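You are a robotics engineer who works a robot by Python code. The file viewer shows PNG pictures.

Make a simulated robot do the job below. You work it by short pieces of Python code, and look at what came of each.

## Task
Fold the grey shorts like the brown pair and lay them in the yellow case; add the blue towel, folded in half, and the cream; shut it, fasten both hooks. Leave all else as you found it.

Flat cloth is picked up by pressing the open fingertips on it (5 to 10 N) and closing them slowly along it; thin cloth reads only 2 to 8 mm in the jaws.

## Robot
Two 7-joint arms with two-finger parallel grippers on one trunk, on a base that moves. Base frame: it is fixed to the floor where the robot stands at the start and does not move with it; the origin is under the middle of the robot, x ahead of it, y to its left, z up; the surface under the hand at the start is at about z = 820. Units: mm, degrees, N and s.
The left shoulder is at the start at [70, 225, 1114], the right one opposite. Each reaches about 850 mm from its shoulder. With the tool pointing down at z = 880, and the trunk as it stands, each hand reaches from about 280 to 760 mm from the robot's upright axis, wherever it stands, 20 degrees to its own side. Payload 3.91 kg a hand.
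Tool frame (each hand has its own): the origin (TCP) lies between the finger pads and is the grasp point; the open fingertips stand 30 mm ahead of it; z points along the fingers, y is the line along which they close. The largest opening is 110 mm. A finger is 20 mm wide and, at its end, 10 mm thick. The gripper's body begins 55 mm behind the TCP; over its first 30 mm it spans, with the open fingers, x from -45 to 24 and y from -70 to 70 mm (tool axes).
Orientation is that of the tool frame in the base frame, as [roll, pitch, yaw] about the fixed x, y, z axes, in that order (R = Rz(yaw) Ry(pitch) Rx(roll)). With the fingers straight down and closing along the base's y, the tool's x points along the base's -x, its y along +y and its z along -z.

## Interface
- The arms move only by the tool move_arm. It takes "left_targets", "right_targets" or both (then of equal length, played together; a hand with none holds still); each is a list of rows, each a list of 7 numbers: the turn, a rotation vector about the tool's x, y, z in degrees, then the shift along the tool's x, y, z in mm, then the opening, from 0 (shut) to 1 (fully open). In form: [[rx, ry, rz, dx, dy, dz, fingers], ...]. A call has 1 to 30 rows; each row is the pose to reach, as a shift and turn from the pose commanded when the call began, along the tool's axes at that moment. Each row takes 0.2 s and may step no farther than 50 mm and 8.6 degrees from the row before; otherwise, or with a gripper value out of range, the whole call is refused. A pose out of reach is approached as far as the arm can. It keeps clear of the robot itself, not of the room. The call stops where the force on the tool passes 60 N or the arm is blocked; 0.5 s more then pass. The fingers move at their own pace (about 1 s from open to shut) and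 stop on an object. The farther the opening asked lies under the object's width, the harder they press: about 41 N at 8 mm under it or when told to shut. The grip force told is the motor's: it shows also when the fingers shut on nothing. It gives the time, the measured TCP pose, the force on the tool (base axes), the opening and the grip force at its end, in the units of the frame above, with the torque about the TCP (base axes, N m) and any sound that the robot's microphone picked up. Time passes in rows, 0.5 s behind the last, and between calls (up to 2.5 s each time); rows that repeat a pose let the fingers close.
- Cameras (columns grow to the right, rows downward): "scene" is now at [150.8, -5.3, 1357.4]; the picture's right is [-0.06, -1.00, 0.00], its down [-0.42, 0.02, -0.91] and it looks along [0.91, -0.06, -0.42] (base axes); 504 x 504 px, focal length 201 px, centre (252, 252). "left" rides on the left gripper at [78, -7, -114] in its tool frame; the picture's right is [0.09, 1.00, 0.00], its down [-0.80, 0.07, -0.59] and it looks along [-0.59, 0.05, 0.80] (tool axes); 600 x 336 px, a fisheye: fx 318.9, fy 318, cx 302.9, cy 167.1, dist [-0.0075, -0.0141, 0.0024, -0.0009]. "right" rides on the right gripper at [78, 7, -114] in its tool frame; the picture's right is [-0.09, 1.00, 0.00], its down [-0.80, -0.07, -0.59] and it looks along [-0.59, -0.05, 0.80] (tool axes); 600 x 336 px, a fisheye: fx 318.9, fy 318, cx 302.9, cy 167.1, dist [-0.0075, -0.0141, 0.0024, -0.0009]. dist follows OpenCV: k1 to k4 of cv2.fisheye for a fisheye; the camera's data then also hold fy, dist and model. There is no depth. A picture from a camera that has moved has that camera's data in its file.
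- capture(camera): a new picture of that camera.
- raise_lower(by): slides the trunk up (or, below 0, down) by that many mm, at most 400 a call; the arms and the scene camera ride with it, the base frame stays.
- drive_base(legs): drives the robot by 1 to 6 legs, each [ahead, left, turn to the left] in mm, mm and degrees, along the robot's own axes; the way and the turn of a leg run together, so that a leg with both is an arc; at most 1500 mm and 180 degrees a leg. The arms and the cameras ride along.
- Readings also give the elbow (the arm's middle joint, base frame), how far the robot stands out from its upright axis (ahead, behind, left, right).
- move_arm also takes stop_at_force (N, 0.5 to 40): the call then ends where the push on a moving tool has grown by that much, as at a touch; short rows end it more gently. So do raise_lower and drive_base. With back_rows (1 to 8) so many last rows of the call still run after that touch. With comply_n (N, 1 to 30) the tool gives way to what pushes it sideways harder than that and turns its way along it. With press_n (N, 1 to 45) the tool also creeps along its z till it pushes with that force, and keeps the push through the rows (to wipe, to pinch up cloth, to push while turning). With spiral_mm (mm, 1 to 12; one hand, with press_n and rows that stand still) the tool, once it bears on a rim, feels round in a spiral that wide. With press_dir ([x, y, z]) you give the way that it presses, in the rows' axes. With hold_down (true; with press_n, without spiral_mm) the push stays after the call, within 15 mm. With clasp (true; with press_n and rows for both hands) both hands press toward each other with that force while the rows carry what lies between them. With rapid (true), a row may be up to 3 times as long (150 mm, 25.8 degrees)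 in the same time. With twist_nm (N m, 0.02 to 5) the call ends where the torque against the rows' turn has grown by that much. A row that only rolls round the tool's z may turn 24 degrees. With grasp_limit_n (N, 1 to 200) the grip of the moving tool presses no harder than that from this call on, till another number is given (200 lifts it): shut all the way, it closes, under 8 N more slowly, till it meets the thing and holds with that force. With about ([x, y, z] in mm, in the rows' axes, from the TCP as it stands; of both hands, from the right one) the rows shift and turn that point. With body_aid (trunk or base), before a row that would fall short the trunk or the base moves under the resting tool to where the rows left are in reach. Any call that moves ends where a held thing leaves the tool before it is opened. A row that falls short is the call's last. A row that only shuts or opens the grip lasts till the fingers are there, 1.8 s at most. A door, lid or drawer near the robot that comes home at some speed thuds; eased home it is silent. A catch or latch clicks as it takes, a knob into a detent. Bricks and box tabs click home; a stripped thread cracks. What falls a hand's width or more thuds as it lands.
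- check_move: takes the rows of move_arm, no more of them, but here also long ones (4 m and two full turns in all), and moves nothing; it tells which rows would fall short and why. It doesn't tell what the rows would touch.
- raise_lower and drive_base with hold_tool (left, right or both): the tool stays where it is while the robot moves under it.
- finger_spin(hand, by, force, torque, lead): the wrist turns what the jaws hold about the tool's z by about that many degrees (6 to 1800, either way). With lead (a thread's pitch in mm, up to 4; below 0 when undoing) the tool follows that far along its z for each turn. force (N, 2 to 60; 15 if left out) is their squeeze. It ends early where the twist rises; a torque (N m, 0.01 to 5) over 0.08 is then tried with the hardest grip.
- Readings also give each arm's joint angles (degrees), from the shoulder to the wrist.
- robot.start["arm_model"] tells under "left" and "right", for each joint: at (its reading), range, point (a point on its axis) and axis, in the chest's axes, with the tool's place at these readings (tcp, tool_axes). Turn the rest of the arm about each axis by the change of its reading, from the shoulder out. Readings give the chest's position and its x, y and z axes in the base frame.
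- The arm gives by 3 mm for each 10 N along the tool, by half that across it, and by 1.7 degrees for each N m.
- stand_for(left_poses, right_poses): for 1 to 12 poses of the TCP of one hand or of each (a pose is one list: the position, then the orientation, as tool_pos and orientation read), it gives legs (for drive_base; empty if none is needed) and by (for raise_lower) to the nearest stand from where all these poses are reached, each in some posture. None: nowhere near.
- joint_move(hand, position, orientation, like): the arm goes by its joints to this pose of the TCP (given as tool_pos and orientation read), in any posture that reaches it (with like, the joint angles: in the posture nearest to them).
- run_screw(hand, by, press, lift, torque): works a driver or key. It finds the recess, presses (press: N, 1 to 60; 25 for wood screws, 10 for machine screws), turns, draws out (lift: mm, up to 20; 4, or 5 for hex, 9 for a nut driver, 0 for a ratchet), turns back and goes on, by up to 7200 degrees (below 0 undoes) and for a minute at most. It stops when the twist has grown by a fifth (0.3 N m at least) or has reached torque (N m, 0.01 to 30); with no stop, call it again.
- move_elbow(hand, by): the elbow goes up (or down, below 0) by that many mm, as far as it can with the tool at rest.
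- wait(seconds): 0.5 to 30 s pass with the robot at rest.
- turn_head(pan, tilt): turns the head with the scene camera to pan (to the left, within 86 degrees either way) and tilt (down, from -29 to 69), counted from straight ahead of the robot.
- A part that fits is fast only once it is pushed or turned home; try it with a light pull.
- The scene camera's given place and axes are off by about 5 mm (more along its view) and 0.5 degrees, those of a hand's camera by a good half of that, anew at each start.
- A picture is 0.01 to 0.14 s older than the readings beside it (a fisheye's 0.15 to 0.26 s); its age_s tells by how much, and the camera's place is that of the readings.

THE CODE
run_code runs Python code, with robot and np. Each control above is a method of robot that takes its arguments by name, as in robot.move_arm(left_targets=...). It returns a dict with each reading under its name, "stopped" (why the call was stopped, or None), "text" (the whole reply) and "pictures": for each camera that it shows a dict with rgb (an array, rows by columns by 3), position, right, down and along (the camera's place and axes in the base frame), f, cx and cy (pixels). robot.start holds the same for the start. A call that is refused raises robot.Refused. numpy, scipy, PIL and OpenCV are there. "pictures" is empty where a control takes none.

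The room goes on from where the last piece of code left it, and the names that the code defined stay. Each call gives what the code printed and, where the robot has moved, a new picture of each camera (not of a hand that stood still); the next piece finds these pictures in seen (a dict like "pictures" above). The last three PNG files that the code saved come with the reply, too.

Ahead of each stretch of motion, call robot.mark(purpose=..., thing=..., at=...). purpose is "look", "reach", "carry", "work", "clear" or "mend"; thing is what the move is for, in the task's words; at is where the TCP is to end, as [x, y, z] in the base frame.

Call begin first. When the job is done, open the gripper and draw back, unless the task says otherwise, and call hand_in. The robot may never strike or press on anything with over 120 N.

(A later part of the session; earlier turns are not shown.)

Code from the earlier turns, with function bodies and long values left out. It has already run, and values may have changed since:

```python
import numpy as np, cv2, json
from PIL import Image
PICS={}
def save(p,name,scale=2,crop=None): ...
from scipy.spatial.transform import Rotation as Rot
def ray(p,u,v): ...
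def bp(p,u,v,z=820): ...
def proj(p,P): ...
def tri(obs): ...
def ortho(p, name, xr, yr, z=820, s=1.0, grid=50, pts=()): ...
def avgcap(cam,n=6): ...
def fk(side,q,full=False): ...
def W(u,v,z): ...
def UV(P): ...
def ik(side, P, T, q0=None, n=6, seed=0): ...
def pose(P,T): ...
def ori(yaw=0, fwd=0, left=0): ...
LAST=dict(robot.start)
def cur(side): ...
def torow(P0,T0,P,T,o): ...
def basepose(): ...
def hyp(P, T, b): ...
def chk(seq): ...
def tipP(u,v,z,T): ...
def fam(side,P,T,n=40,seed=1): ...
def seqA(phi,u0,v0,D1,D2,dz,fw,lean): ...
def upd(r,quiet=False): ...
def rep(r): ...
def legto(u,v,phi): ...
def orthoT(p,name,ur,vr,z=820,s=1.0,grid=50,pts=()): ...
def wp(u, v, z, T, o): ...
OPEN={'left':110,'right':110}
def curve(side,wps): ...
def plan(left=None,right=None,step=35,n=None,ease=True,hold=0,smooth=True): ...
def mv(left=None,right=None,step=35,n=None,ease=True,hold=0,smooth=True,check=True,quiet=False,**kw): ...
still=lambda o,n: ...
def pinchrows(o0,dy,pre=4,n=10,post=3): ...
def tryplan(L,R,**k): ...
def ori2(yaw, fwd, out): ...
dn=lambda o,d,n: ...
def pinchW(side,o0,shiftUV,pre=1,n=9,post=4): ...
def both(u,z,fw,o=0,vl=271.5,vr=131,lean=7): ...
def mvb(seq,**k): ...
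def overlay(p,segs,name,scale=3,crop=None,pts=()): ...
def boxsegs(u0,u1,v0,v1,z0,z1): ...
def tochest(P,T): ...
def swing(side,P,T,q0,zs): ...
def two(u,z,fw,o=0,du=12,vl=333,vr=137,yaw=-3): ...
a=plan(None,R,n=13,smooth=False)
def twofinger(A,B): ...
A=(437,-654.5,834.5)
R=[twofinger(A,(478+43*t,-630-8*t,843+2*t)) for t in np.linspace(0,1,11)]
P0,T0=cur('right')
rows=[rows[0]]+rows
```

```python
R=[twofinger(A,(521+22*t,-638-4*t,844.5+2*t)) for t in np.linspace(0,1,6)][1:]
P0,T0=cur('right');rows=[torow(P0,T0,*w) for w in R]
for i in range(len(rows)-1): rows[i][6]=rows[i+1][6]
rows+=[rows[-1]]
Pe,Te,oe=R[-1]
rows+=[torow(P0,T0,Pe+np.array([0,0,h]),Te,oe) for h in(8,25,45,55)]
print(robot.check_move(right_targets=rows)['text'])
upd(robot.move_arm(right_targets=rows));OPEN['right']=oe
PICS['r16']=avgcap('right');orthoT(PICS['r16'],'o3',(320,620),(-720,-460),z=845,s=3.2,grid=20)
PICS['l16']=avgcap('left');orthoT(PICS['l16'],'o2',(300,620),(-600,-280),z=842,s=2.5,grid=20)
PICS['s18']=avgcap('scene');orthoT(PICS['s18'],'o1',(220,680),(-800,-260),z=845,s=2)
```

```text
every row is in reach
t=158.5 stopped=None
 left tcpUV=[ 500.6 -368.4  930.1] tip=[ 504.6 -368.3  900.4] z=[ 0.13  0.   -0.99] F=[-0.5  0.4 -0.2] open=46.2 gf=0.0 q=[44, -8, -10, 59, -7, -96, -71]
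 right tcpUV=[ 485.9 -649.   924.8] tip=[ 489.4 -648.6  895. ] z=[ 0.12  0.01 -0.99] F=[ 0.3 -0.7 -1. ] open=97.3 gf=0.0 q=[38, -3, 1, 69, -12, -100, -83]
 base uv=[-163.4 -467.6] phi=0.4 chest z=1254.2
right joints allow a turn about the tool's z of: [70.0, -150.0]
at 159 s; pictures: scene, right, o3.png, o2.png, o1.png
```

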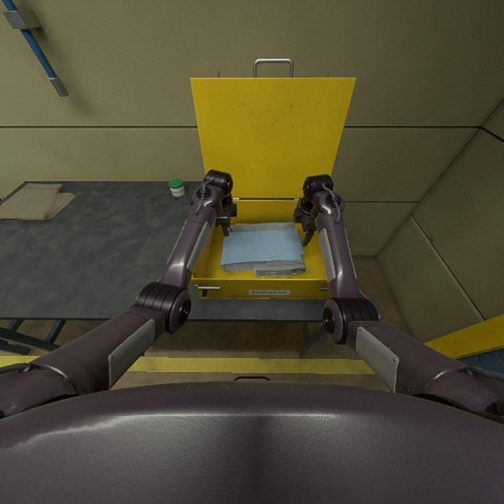

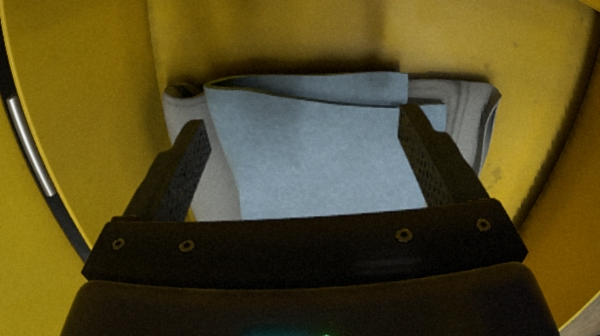

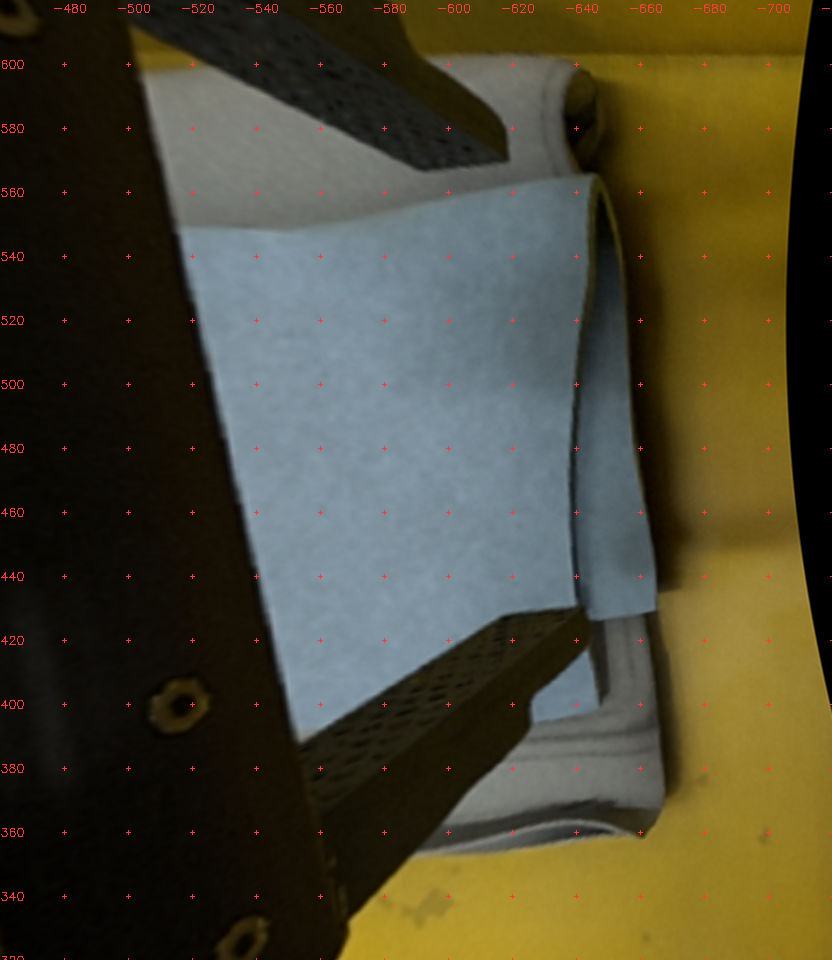

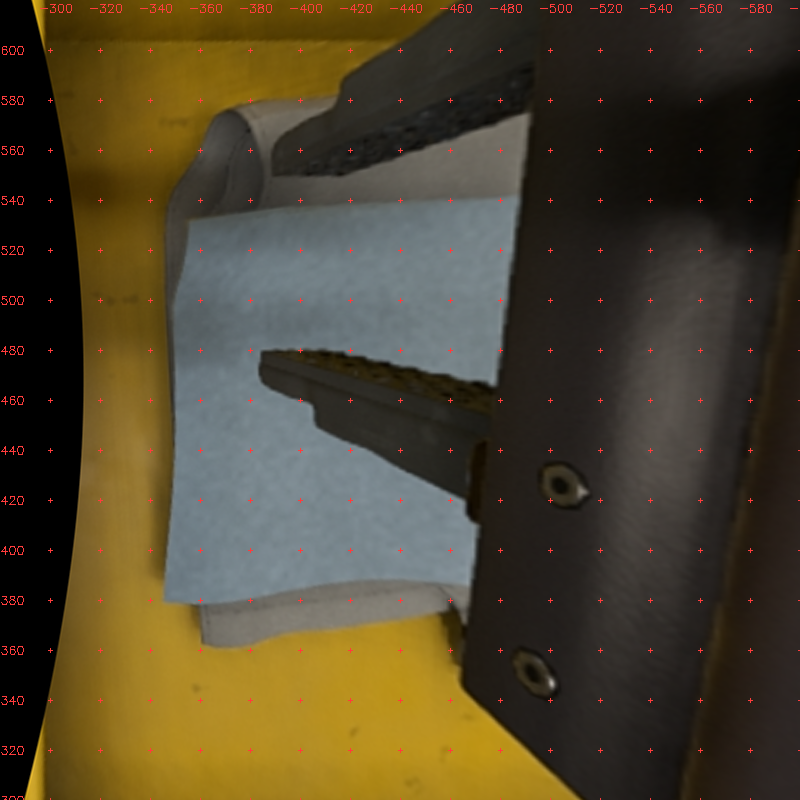

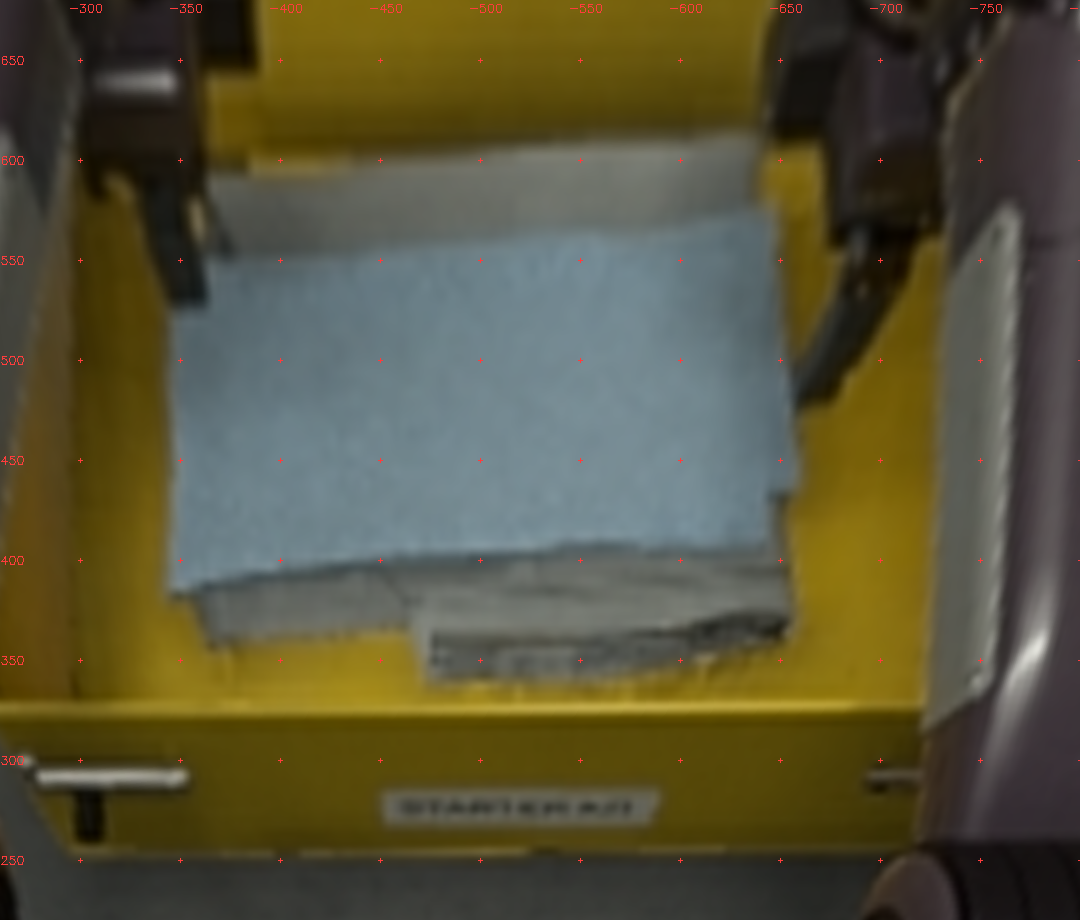

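```python
def T3(nm,obs):
    X,e=tri(obs);print(nm,UV(X).round(1),e);return UV(X)
s11=lambda x,y:(PICS['s11'],100+x/3,80+y/3)
l10=lambda x,y:(PICS['l10'],x/2,y/2);r10=lambda x,y:(PICS['r10'],x/2,(y-672)/2)
l14=lambda x,y:(PICS['l14'],x/2,y/2);r14=lambda x,y:(PICS['r14'],x/2,(y-672)/2)
T3('handle L',[l10(1139,290),r10(113,1045),l14(1142,408),r14(100,1140)])
T3('handle R',[l10(1090,399),r10(56,940),l14(1070,511),r14(33,1030)])
T3('handle L +scene',[l10(1139,290),r10(113,1045),s11(407,152)])
T3('handle R +scene',[l10(1090,399),r10(56,940),s11(500,152)])
T3('lid TL',[l10(1178,32),s11(247,189),(PICS['s2'],123,81.4),(PICS['s3'],357.5,123.3)])
T3('lid TR',[r10(10,684),s11(660,189),(PICS['s2'],265,76.2)])
T3('pin L',[l10(1170,151),l14(1197,259),s11(317,176),r10(193,1130)])
T3('pin R',[r10(22,794),s11(591,176),(PICS['s2'],110+685/5,50+105/5)])
def jarsegs(u,v,r,z0,z1):
    S=[];a=np.linspace(0,2*np.pi,13)
    for z in(z0,z1): S+=[((u+r*np.cos(p),v+r*np.sin(p),z),(u+r*np.cos(q),v+r*np.sin(q),z)) for p,q in zip(a,a[1:])]
    return S
J=jarsegs(841,-85,31,820,874)
a=overlay(PICS['r3'],J,None,5,crop=(30,110,150,230));b=overlay(PICS['r6'],J,None,5,crop=(0,0,120,120))
c=overlay(PICS['r2'],J,None,5,crop=(235,110,355,230));d=overlay(PICS['s4'],J,None,15,crop=(318,212,358,252))
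Image.fromarray(np.vstack([np.hstack([a,b]),np.hstack([c,d])])).save('c1.png')
```

```text
handle L [ 704.2 -473.1 1343.5] [4.7, 1.6, 1.2, 4.8]
handle R [ 699.5 -568.3 1343.4] [1.0, 1.2, 1.1, 1.7]
handle L +scene [ 708.  -471.3 1342.4] [4.2, 2.8, 3.9]
handle R +scene [ 704.  -568.6 1344.1] [1.9, 0.2, 1.7]
lid TL [ 694.9 -289.2 1310.3] [2.3, 1.0, 1.1, 2.4]
lid TR [ 692.8 -747.5 1313.1] [1.9, 2.2, 0.5]
pin L [ 699.7 -369.4 1324.7] [1.3, 1.6, 2.8, 2.9]
pin R [ 700.  -670.9 1325.2] [2.8, 3.1, 1.1]
at 159 s; pictures: c1.png
```

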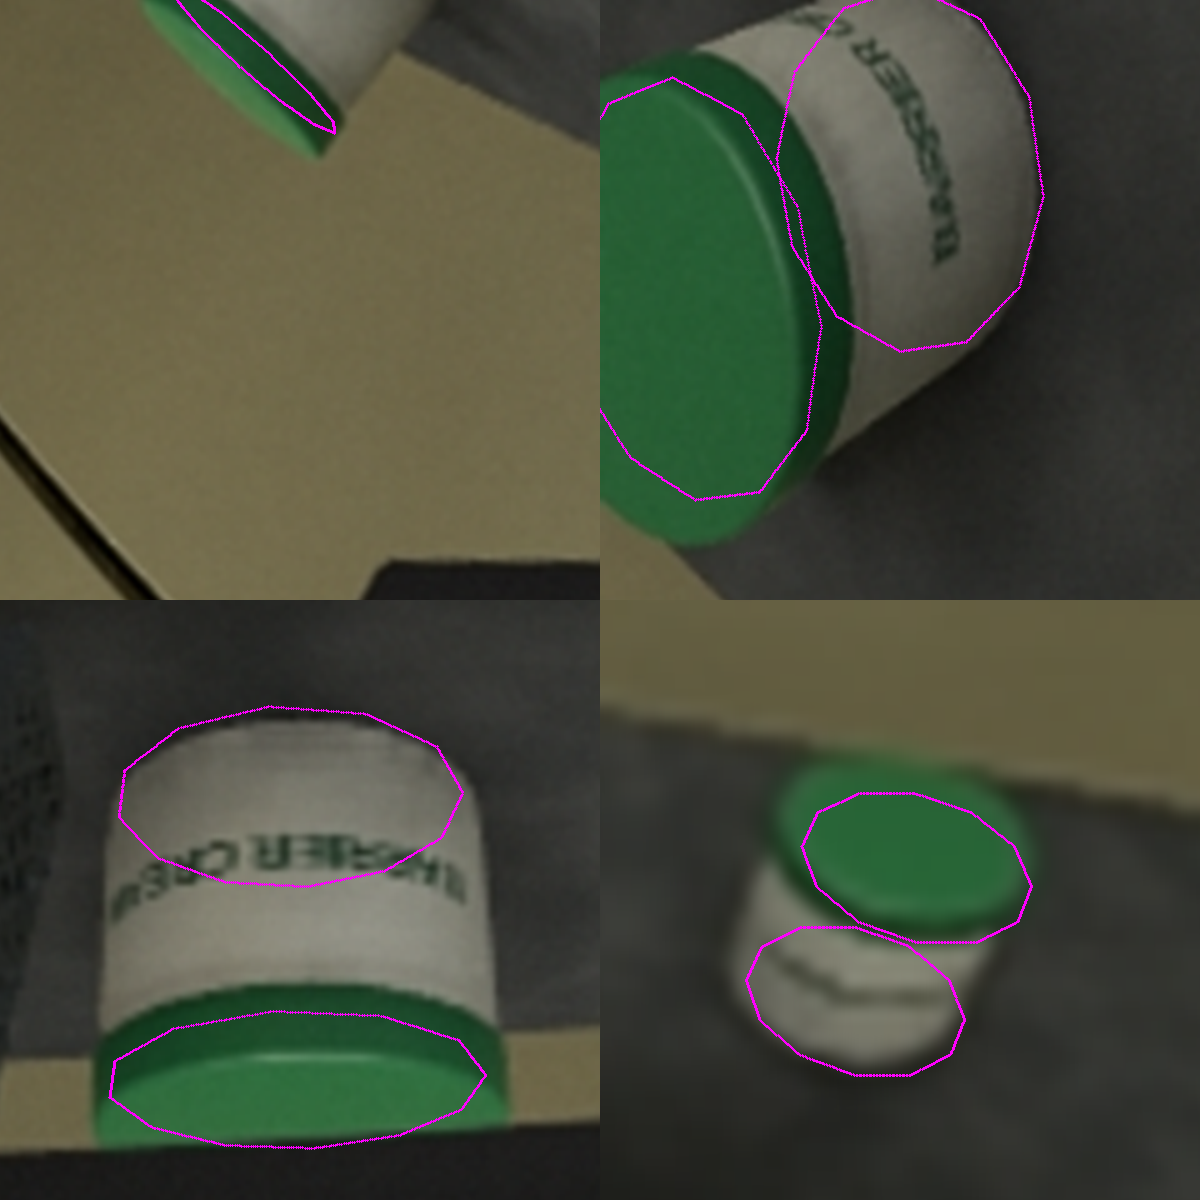

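```python
print(robot.stand_for(left_poses=[pose(W(846,-83,874),ori()),pose(W(846,-83,940),ori(0,10))])['text'])
S=boxsegs(259,619,-750,-295,820,949)
PICS['s19']=avgcap('scene')
overlay(PICS['s19'],S,'c1',6,crop=(180,180,370,320))
Image.fromarray(np.vstack([overlay(PICS['r16'],S,None,2),overlay(PICS['l16'],S,None,2)])).save('c2.png')
```

```text
legs: [[300.0, 150.0, 0.0], [0.0, 0.0, -30.0]]
by: -100.0
at 159 s; pictures: scene, c1.png, c2.png
```

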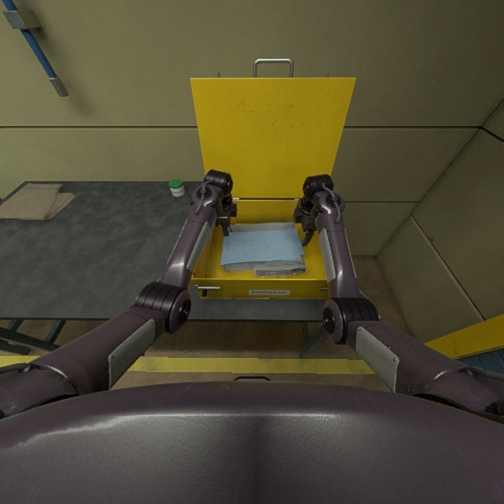

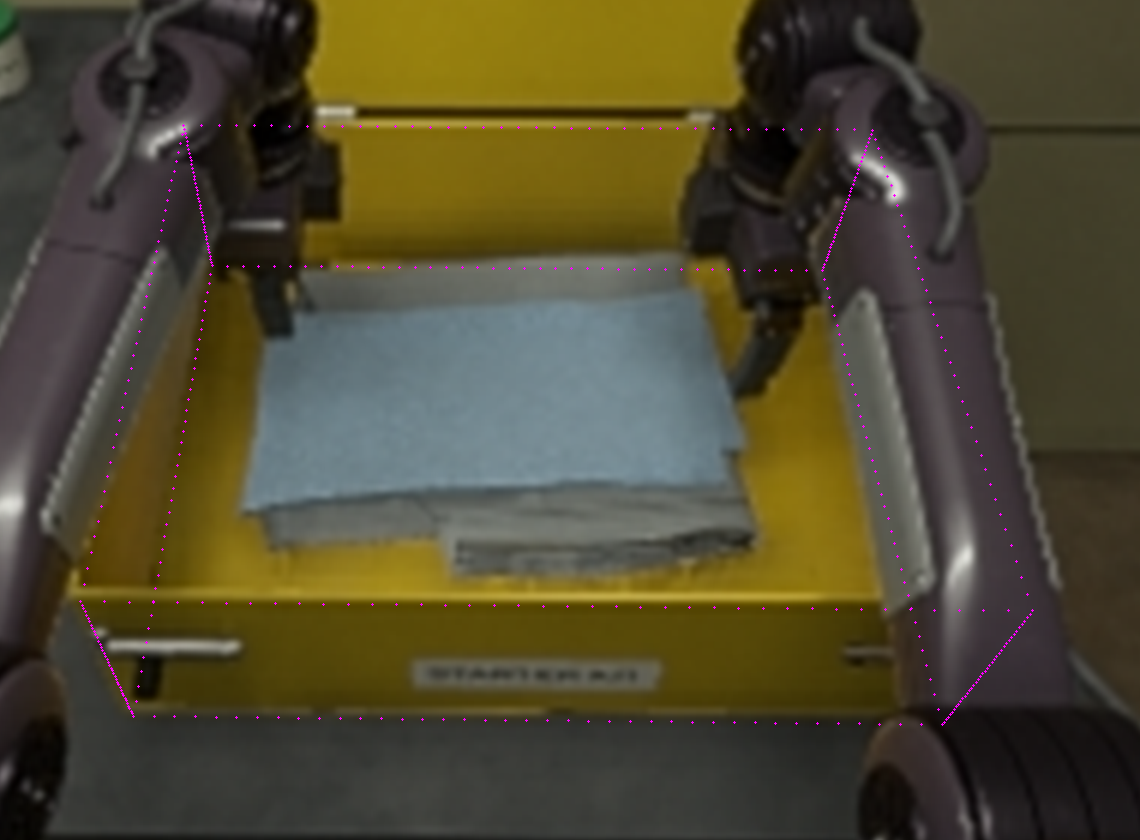

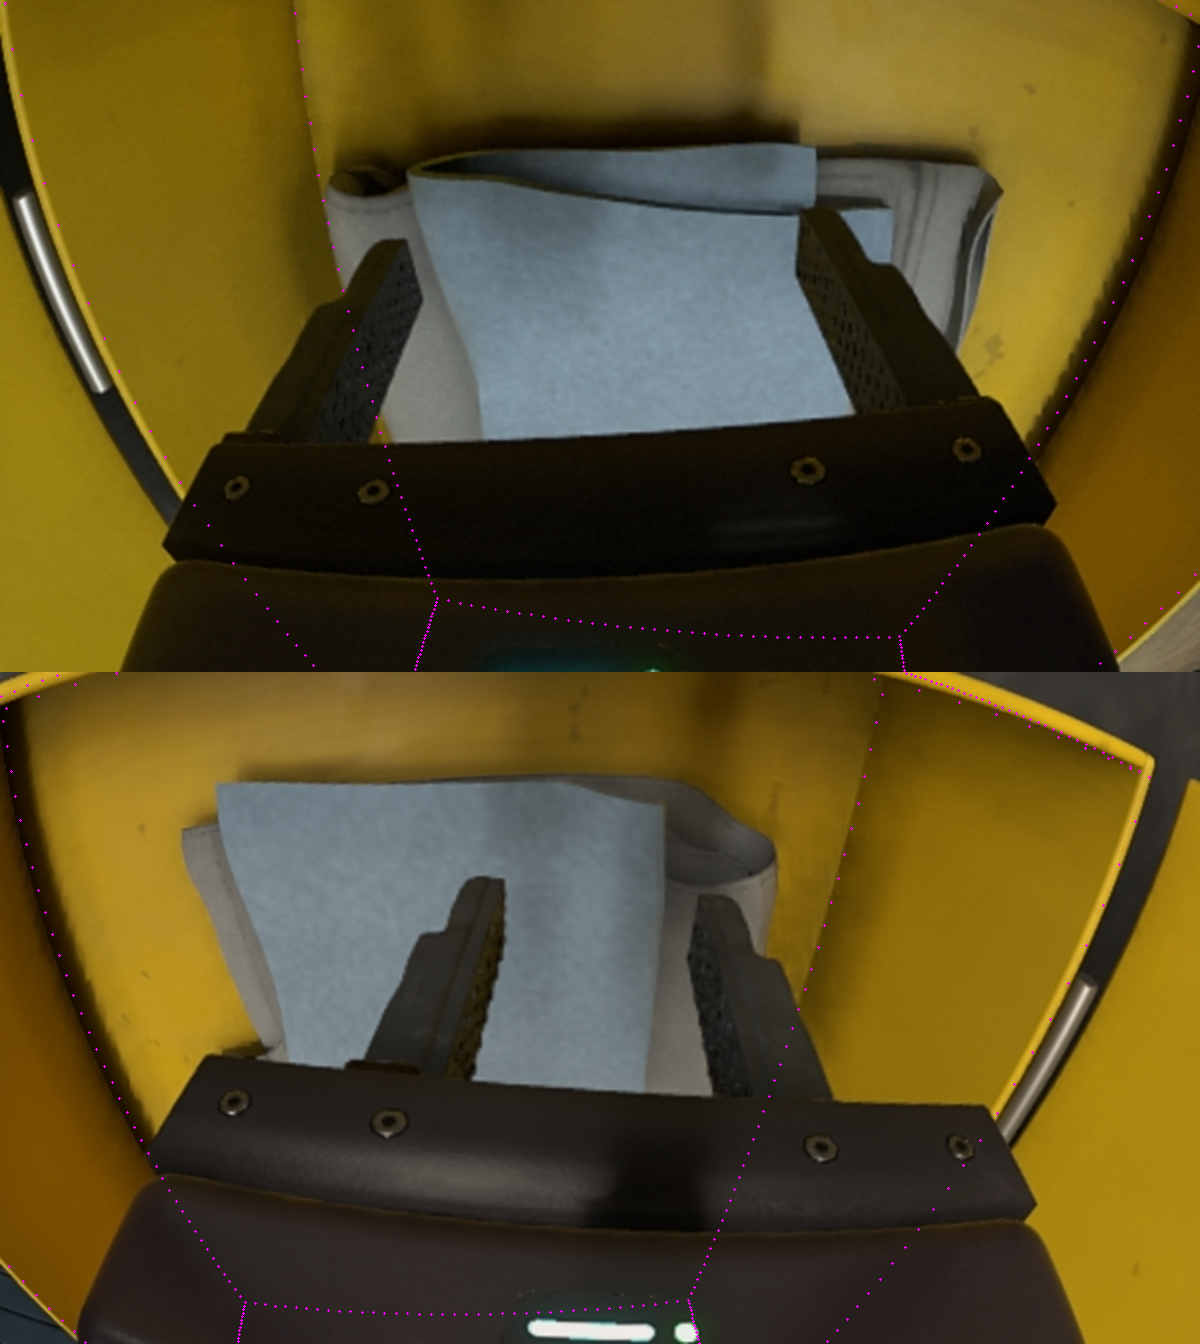

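```python
C=(70,-270,-30,0)
Pl,Tl=hyp(*tipP(812,-83,935,ori(0,14)),C)
L=[wp(490,-366,992,ori2(-85,22,0),60),wp(445,-210,1000,ori(-40,22),75),(Pl,Tl,92)]
R=[wp(478,-650,992,ori2(95,25,0),80),wp(455,-680,1100,ori2(90,50,0),55),wp(437,-715,1200,ori2(90,75,0),36)]
robot.mark(purpose="reach",thing="the cream",at=W(846,-83,874).round().tolist())
print(tryplan(L,R,step=38))
r=mv(L,R,step=38)
def armpts(side,q=None):
    q=LAST[side+'_joint angles'] if q is None else q
    P,T,pts=fk(side,q,True);C_=np.array(LAST['chest position']);A=np.array(LAST['chest axes']).T
    ch=np.vstack([pts[1],pts[3],pts[5],P-55*T[:,2],P+30*T[:,2]])
    return (C_+ch@A.T)
def boxdist(p,lo,hi): return np.linalg.norm(np.maximum(0,np.maximum(np.array(lo)-p,p-np.array(hi))))
def liddist(p,ang=101.6):
    a=np.radians(ang);d=p-np.array([622,0,953]);q=np.array([-d[0]*np.cos(a)+d[2]*np.sin(a),p[1],d[0]*np.sin(a)+d[2]*np.cos(a)])
    return boxdist(q,(0,-752,-5),(405,-288,5))
def sweep(b1,n=11):
    x,y,h=LAST['robot x, y, heading'];b0=np.r_[UV([x,y,0])[:2],h-11.6];P0,Rb=basepose();out={}
    for side in('left','right'):
        ch=(armpts(side)-P0)@Rb;m=np.full((4,2),1e9)
        for t in np.linspace(0,1,n):
            b=b0*(1-t)+np.array(b1[:3])*t;Rm=Rot.from_euler('z',b[2],degrees=True).as_matrix();c=ch@Rm.T+np.array([b[0],b[1],0])
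            for i in range(4):
                for s in np.linspace(0,1,8):
                    p=c[i]*(1-s)+c[i+1]*s;m[i]=np.minimum(m[i],[boxdist(p,(215,-752,820),(622,-290,952)),liddist(p)])
        print(side,'axis distance to case, lid (upper arm, forearm, hand, fingers)',m.round().tolist())
sweep(C)
```

```text
(22, "left hand would fall short: row 17, 18, 19, 20, 21, 22 (row 17: the arm would meet the robot's body; short by 24.0 mm and 6.0 degrees; another posture of the arm reaches the last pose; with body_aid the robot looks for a place from which the rows are in reach)")
Traceback (most recent call last):
  File "code67", line 8, in <module>
    r=mv(L,R,step=38)
  File "code14", line 34, in mv
    if 'every row is in reach' not in t: raise RuntimeError(t)
                                         ^^^^^^^^^^^^^^^^^^^^^
RuntimeError: left hand would fall short: row 17, 18, 19, 20, 21, 22 (row 17: the arm would meet the robot's body; short by 24.0 mm and 6.0 degrees; another posture of the arm reaches the last pose; with body_aid the robot looks for a place from which the rows are in reach)
at 159 s; pictures: scene
```

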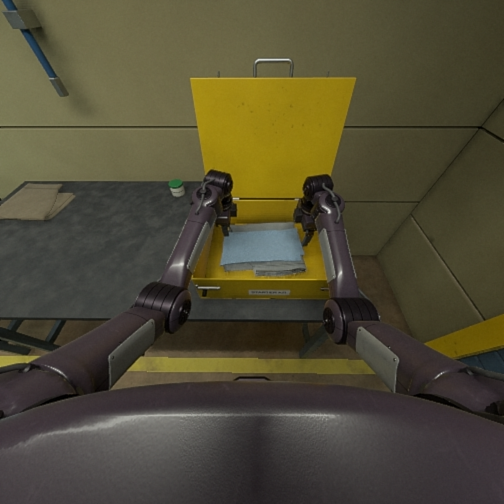

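```python
good=[]
for f1,f2,f3,y2,u2 in((35,38,25,-40,480),(35,40,30,-30,490),(40,45,35,-20,500),(30,30,20,0,490),(35,35,25,-70,480),(22,22,14,10,470)):
    Pl,Tl=hyp(*tipP(825,-83,940,ori(0,f3)),C)
    L=[wp(505,-366,992,ori2(-85,f1,0),60),wp(u2,-210,1000,ori(y2,f2),75),(Pl,Tl,92)]
    t=tryplan(L,R,step=38);print(f1,f2,f3,y2,u2,t[0],t[1][:150])
    if 'every row' in t[1]: good.append(L)
```

```text
35 38 25 -40 480 23 every row is in reach
35 40 30 -30 490 23 every row is in reach
40 45 35 -20 500 25 every row is in reach
30 30 20 0 490 26 left hand would fall short: row 20, 21, 22, 23, 24, 25, 26 (row 20: the arm would meet the robot's body; short by 33.0 mm and 4.0 degrees; another pos
35 35 25 -70 480 25 every row is in reach
22 22 14 10 470 27 left hand would fall short: row 14, 15, 16, 17, 18, 19, 20, 21, 22, 23, 24, 25, 26, 27 (row 14: the arm would meet the robot's body; short by 13.0 mm
at 159 s; pictures: scene
```

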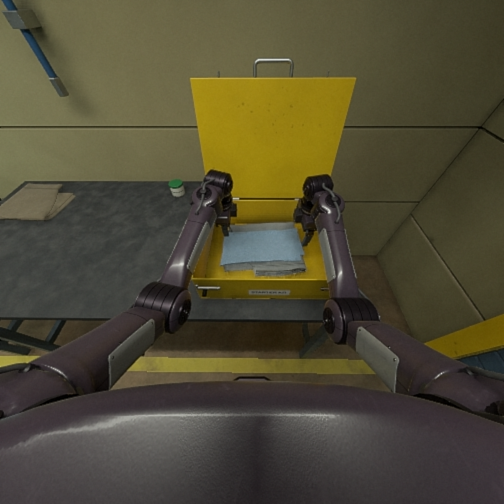

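```python
robot.mark(purpose="reach",thing="the cream",at=W(846,-83,874).round().tolist())
r=mv(good[0],R,step=38)
def armpts(side,q=None):
    q=LAST[side+'_joint angles'] if q is None else q
    P,T,pts=fk(side,q,True);C_=np.array(LAST['chest position']);A=np.array(LAST['chest axes']).T
    ch=np.vstack([pts[1],pts[3],pts[5],P-55*T[:,2],P+30*T[:,2]])
    return (C_+ch@A.T)
def boxdist(p,lo,hi): return np.linalg.norm(np.maximum(0,np.maximum(np.array(lo)-p,p-np.array(hi))))
def liddist(p,ang=101.6):
    a=np.radians(ang);d=p-np.array([622,0,953]);q=np.array([-d[0]*np.cos(a)+d[2]*np.sin(a),p[1],d[0]*np.sin(a)+d[2]*np.cos(a)])
    return boxdist(q,(0,-752,-5),(405,-288,5))
def sweep(b1,n=11):
    x,y,h=LAST['robot x, y, heading'];b0=np.r_[UV([x,y,0])[:2],h-11.6];P0,Rb=basepose();out={}
    for side in('left','right'):
        ch=(armpts(side)-P0)@Rb;m=np.full((4,2),1e9)
        for t in np.linspace(0,1,n):
            b=b0*(1-t)+np.array(b1[:3])*t;Rm=Rot.from_euler('z',b[2],degrees=True).as_matrix();c=ch@Rm.T+np.array([b[0],b[1],0])
            for i in range(4):
                for s in np.linspace(0,1,8):
                    p=c[i]*(1-s)+c[i+1]*s;m[i]=np.minimum(m[i],[boxdist(p,(215,-752,820),(622,-290,952)),liddist(p)])
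        print(side,'axis distance to case, lid (upper arm, forearm, hand, fingers)',m.round().tolist())
sweep(C)
PICS['s20']=avgcap('scene');save(PICS['s20'],'c1',5,crop=(160,40,400,320))
```

```text
t=164.3 stopped=None
 left tcpUV=[382.8  69.4 967.2] tip=[393.8  75.8 940. ] z=[ 0.37  0.21 -0.91] F=[-1.3 -0.2  0. ] open=90.3 gf=0.0 q=[25, 14, 26, 88, 26, -92, -25]
 right tcpUV=[ 409.7 -714.1 1208.3] tip=[ 438.6 -714.  1200.4] z=[ 0.96  0.   -0.26] F=[ 0.6 -1.4 -0.1] open=36.3 gf=0.0 q=[17, -9, 11, 131, -13, -72, -91]
 base uv=[-163.4 -467.6] phi=0.4 chest z=1254.8
left joints allow a turn about the tool's z of: [240.0, -250.0]
right joints allow a turn about the tool's z of: [0.0, -190.0]
left axis distance to case, lid (upper arm, forearm, hand, fingers) [[168.0, 283.0], [168.0, 200.0], [270.0, 216.0], [270.0, 249.0]]
right axis distance to case, lid (upper arm, forearm, hand, fingers) [[87.0, 486.0], [87.0, 395.0], [273.0, 276.0], [251.0, 198.0]]
at 164 s; pictures: scene, right, left, c1.png
```

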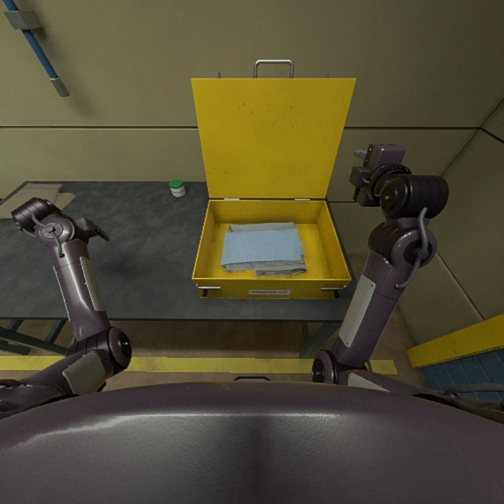

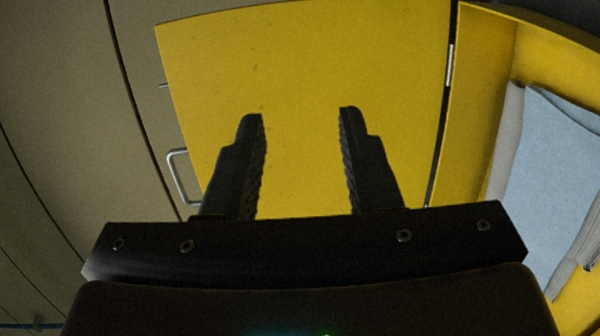

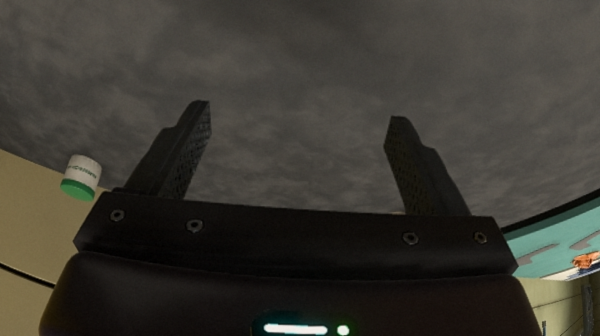

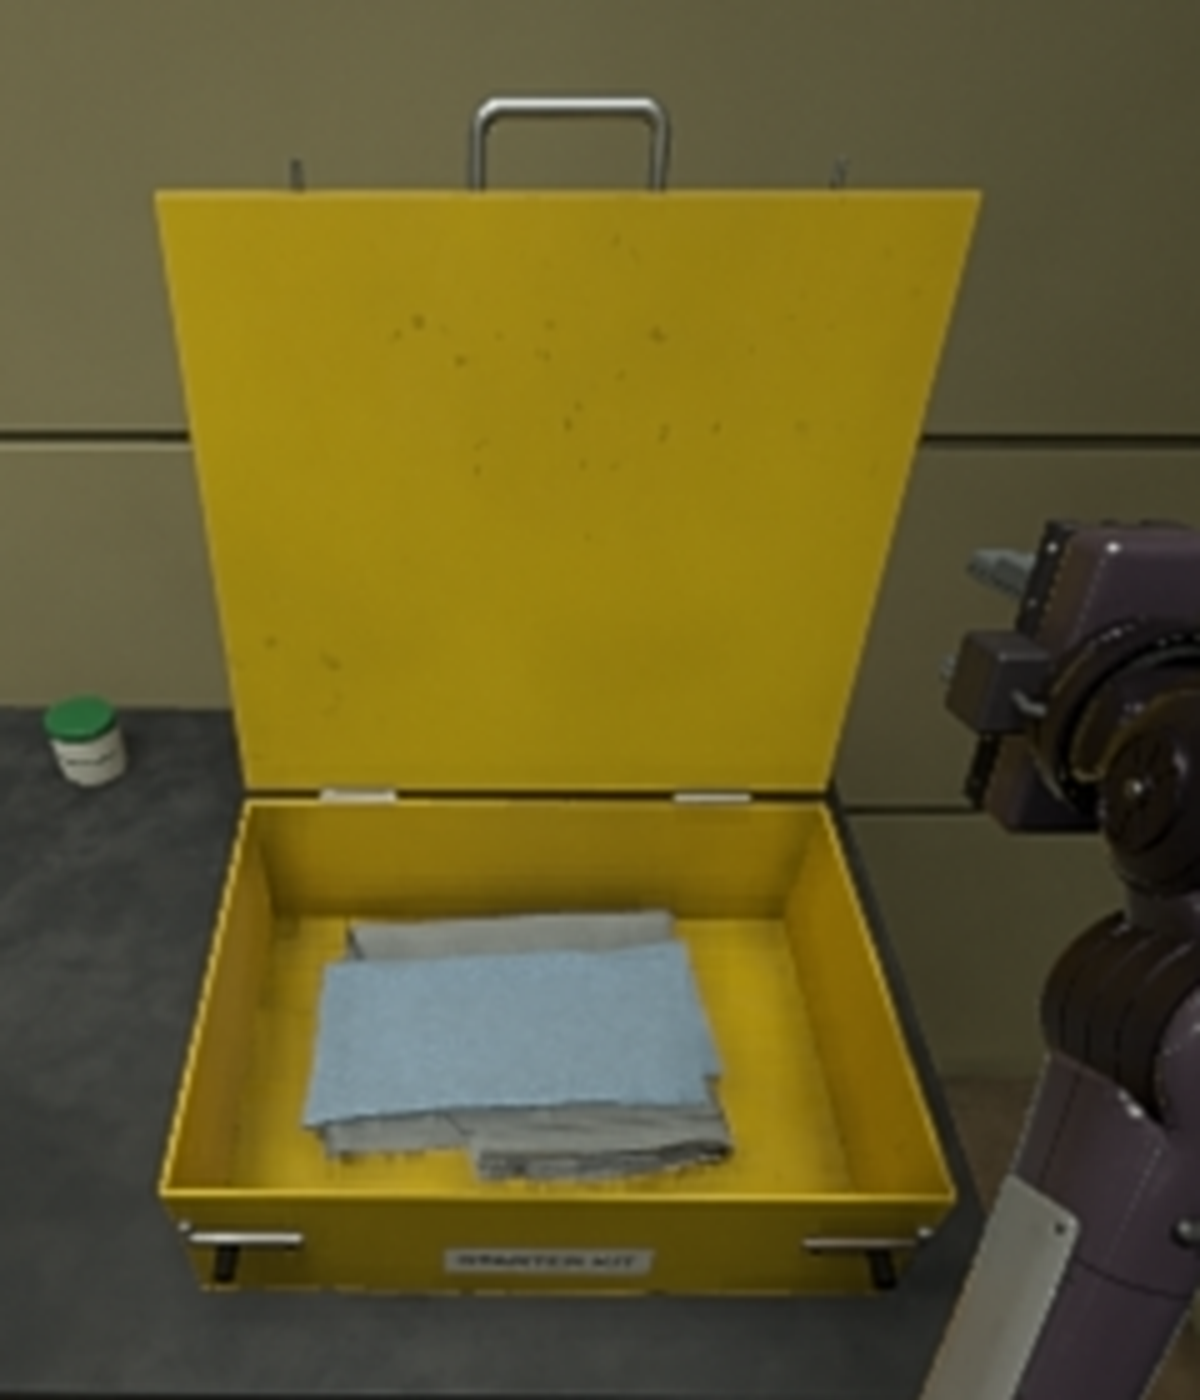

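```python
PICS['r17']=avgcap('right')
upd(robot.drive_base(legs=[legto(70,-268,-30)]))
PICS['l18']=avgcap('left');PICS['s21']=avgcap('scene')
J=jarsegs(846,-83,34,820,880)
overlay(PICS['l18'],J,'c1',3,crop=(130,0,480,240))
print(tryplan([wp(846,-83,895,ori(0,4),92),wp(846,-83,846,ori(0,2),92)],None,step=20))
```

```text
t=167.8 stopped=None
 left tcpUV=[816.4 -78.9 967.1] tip=[829.1 -79.  939.9] z=[ 0.42 -0.   -0.91] F=[-1.2  1.2  0.7] open=90.3 gf=0.0 q=[25, 14, 26, 88, 26, -91, -25]
 right tcpUV=[ 441.5 -767.9 1208.7] tip=[ 466.5 -782.5 1200.8] z=[ 0.83 -0.49 -0.26] F=[-1.3 -1.5 -0.6] open=36.3 gf=0.1 q=[17, -7, 12, 131, -19, -72, -84]
 base uv=[  73.2 -262.8] phi=-30.1 chest z=1255.0
(11, 'every row is in reach')
at 168 s; pictures: scene, right, left, c1.png
```

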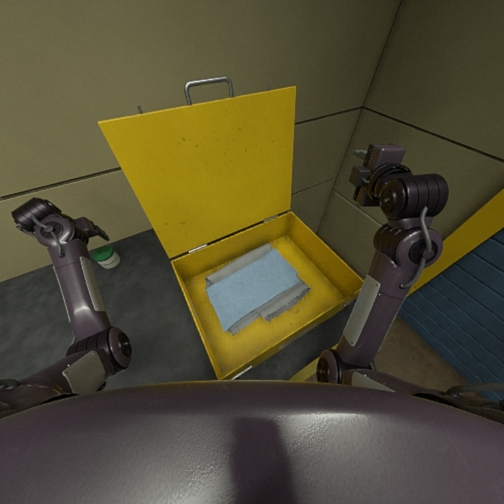

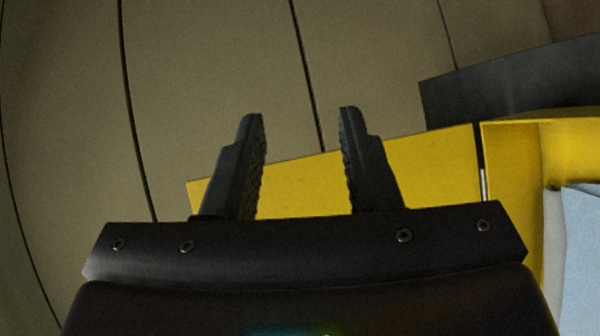

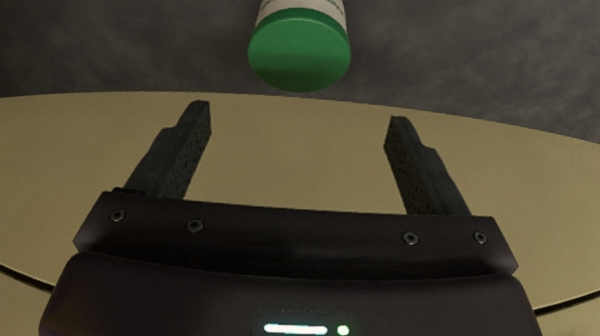

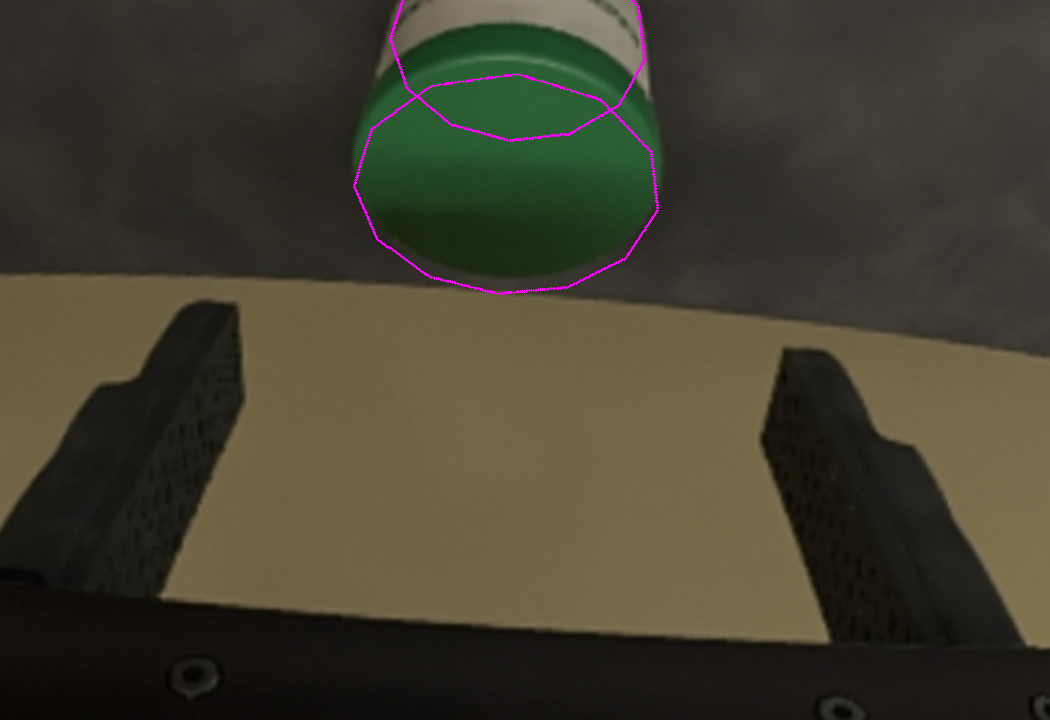

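```python
Cn=(73.2,-262.8,-30.1,0);E=(-200,-400,0,0)
def chkL(seq,side='left'):
    return robot.check_move(**{side+'_targets':[torow(*cur(side),*hyp(*w[:2],b),50) for b,w in seq]})['text']
print(chkL([(Cn,wp(843,-83,895,ori(0,4),0)),(Cn,wp(843,-83,846,ori(0,2),0)),(Cn,wp(835,-83,900,ori(0,8),0)),(Cn,wp(815,-90,1000,ori(0,26),0)),
            (E,wp(380,-150,1000,ori(10,26),0)),(E,wp(325,-390,995,ori(0,20),0)),(E,wp(320,-390,920,ori(0,8),0)),(E,wp(318,-390,850,ori(0,2),0))]))
robot.mark(purpose="reach",thing="the cream",at=W(842,-83,876).round().tolist())
r=mv([wp(843,-83,897,ori(0,5),92),wp(843,-83,846,ori(0,2),92)],None,step=20)
PICS['l19']=avgcap('left');overlay(PICS['l19'],jarsegs(843,-83,34,820,880),'c1',3,crop=(130,0,480,240))
```

```text
left hand would fall short: row 4, 5, 6, 7, 8 (row 4: the arm would meet the robot's body; short by 34.0 mm and 6.0 degrees; another posture of the arm reaches the last pose; with body_aid the robot looks for a place from which the rows are in reach)
t=170.9 stopped=None
 left tcpUV=[842.5 -83.4 875.9] tip=[843.6 -83.4 845.9] z=[ 0.03  0.   -1.  ] F=[0.1 0.2 1.7] open=90.3 gf=0.0 q=[46, 20, 18, 43, 38, -90, -36]
 right tcpUV=[ 441.4 -767.7 1208.6] tip=[ 466.4 -782.3 1200.7] z=[ 0.83 -0.49 -0.26] F=[-1.3 -1.9 -1.1] open=36.3 gf=0.1 q=[17, -7, 12, 131, -19, -72, -84]
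 base uv=[  73.2 -262.8] phi=-30.1 chest z=1254.9
left joints allow a turn about the tool's z of: [230.0, -240.0]
at 171 s; pictures: scene, left, c1.png
```

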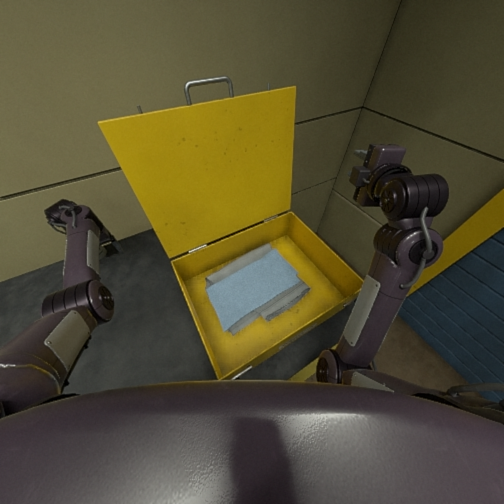

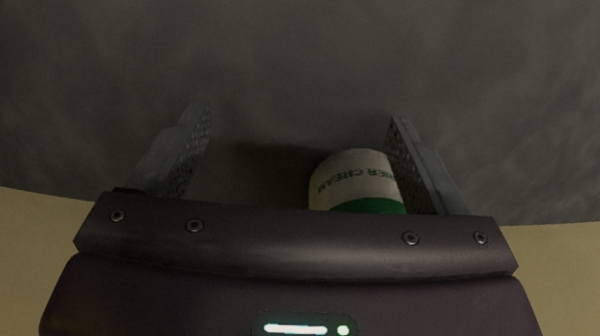

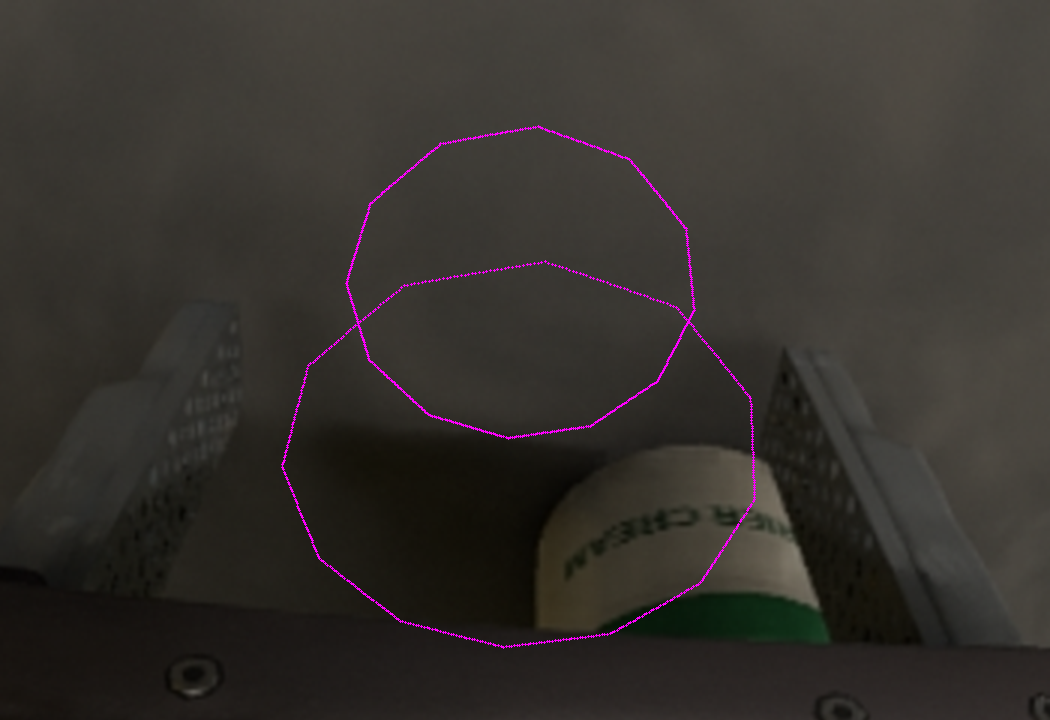

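```python
p=PICS['l19']
for px in((357,149),(335,153),(375,150),(310,178)): print(px,UV(bp(p,*px,820)).round(1))
PICS['s22']=avgcap('scene');save(PICS['s22'],'c2',10,crop=(40,180,160,300))
print(r['text'])
overlay(p,jarsegs(920,-43,33,820,880)+[((950,-300,820),(950,200,820))],'c1',3,crop=(130,60,520,260))
```

```text
(357, 149) [876.1 -45.6 820. ]
(335, 153) [880.5 -59.4 820. ]
(375, 150) [875.7 -33.5 820. ]
(310, 178) [903.2 -73.5 820. ]
t: 170.9
left_tool_pos: [842.1, 87.7, 875.9]
left_orientation: [179.9, 2.0, -168.6]
left_wrist_force: [0.1, 0.2, 1.7]
left_torque: [0.13, -0.05, 0.1]
left_opening: 90.3
left_gripper_force: 0.0
left_joint angles: [45.6, 20.5, 18.5, 43.4, 38.0, -90.4, -35.7]
left_elbow: [498.0, -14.0, 1074.0]
right_tool_pos: [586.8, -663.3, 1208.6]
right_orientation: [-105.3, 0.0, -108.7]
right_wrist_force: [-0.9, -2.1, -1.1]
right_torque: [-0.14, -0.03, 0.23]
right_opening: 36.3
right_gripper_force: 0.1
right_joint angles: [16.8, -7.4, 12.0, 131.1, -19.4, -71.8, -84.0]
right_elbow: [231.0, -480.0, 976.0]
left joints allow a turn about the tool's z of: [230.0, -240.0]
trunk travel left (down, up): [-750.0, 190.0]
robot x, y, heading: [124.5, -242.7, -18.5]
stands out: [620.0, 260.0, 600.0, 360.0]
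chest position: [130.0, -244.7, 1254.9]
chest axes: [[0.9496, -0.3134, -0.0041], [0.3134, 0.9496, -0.0011], [0.0042, -0.0002, 1.0]]
head pan, tilt: [0.0, 51.9]
at 171 s; pictures: c2.png, c1.png
```

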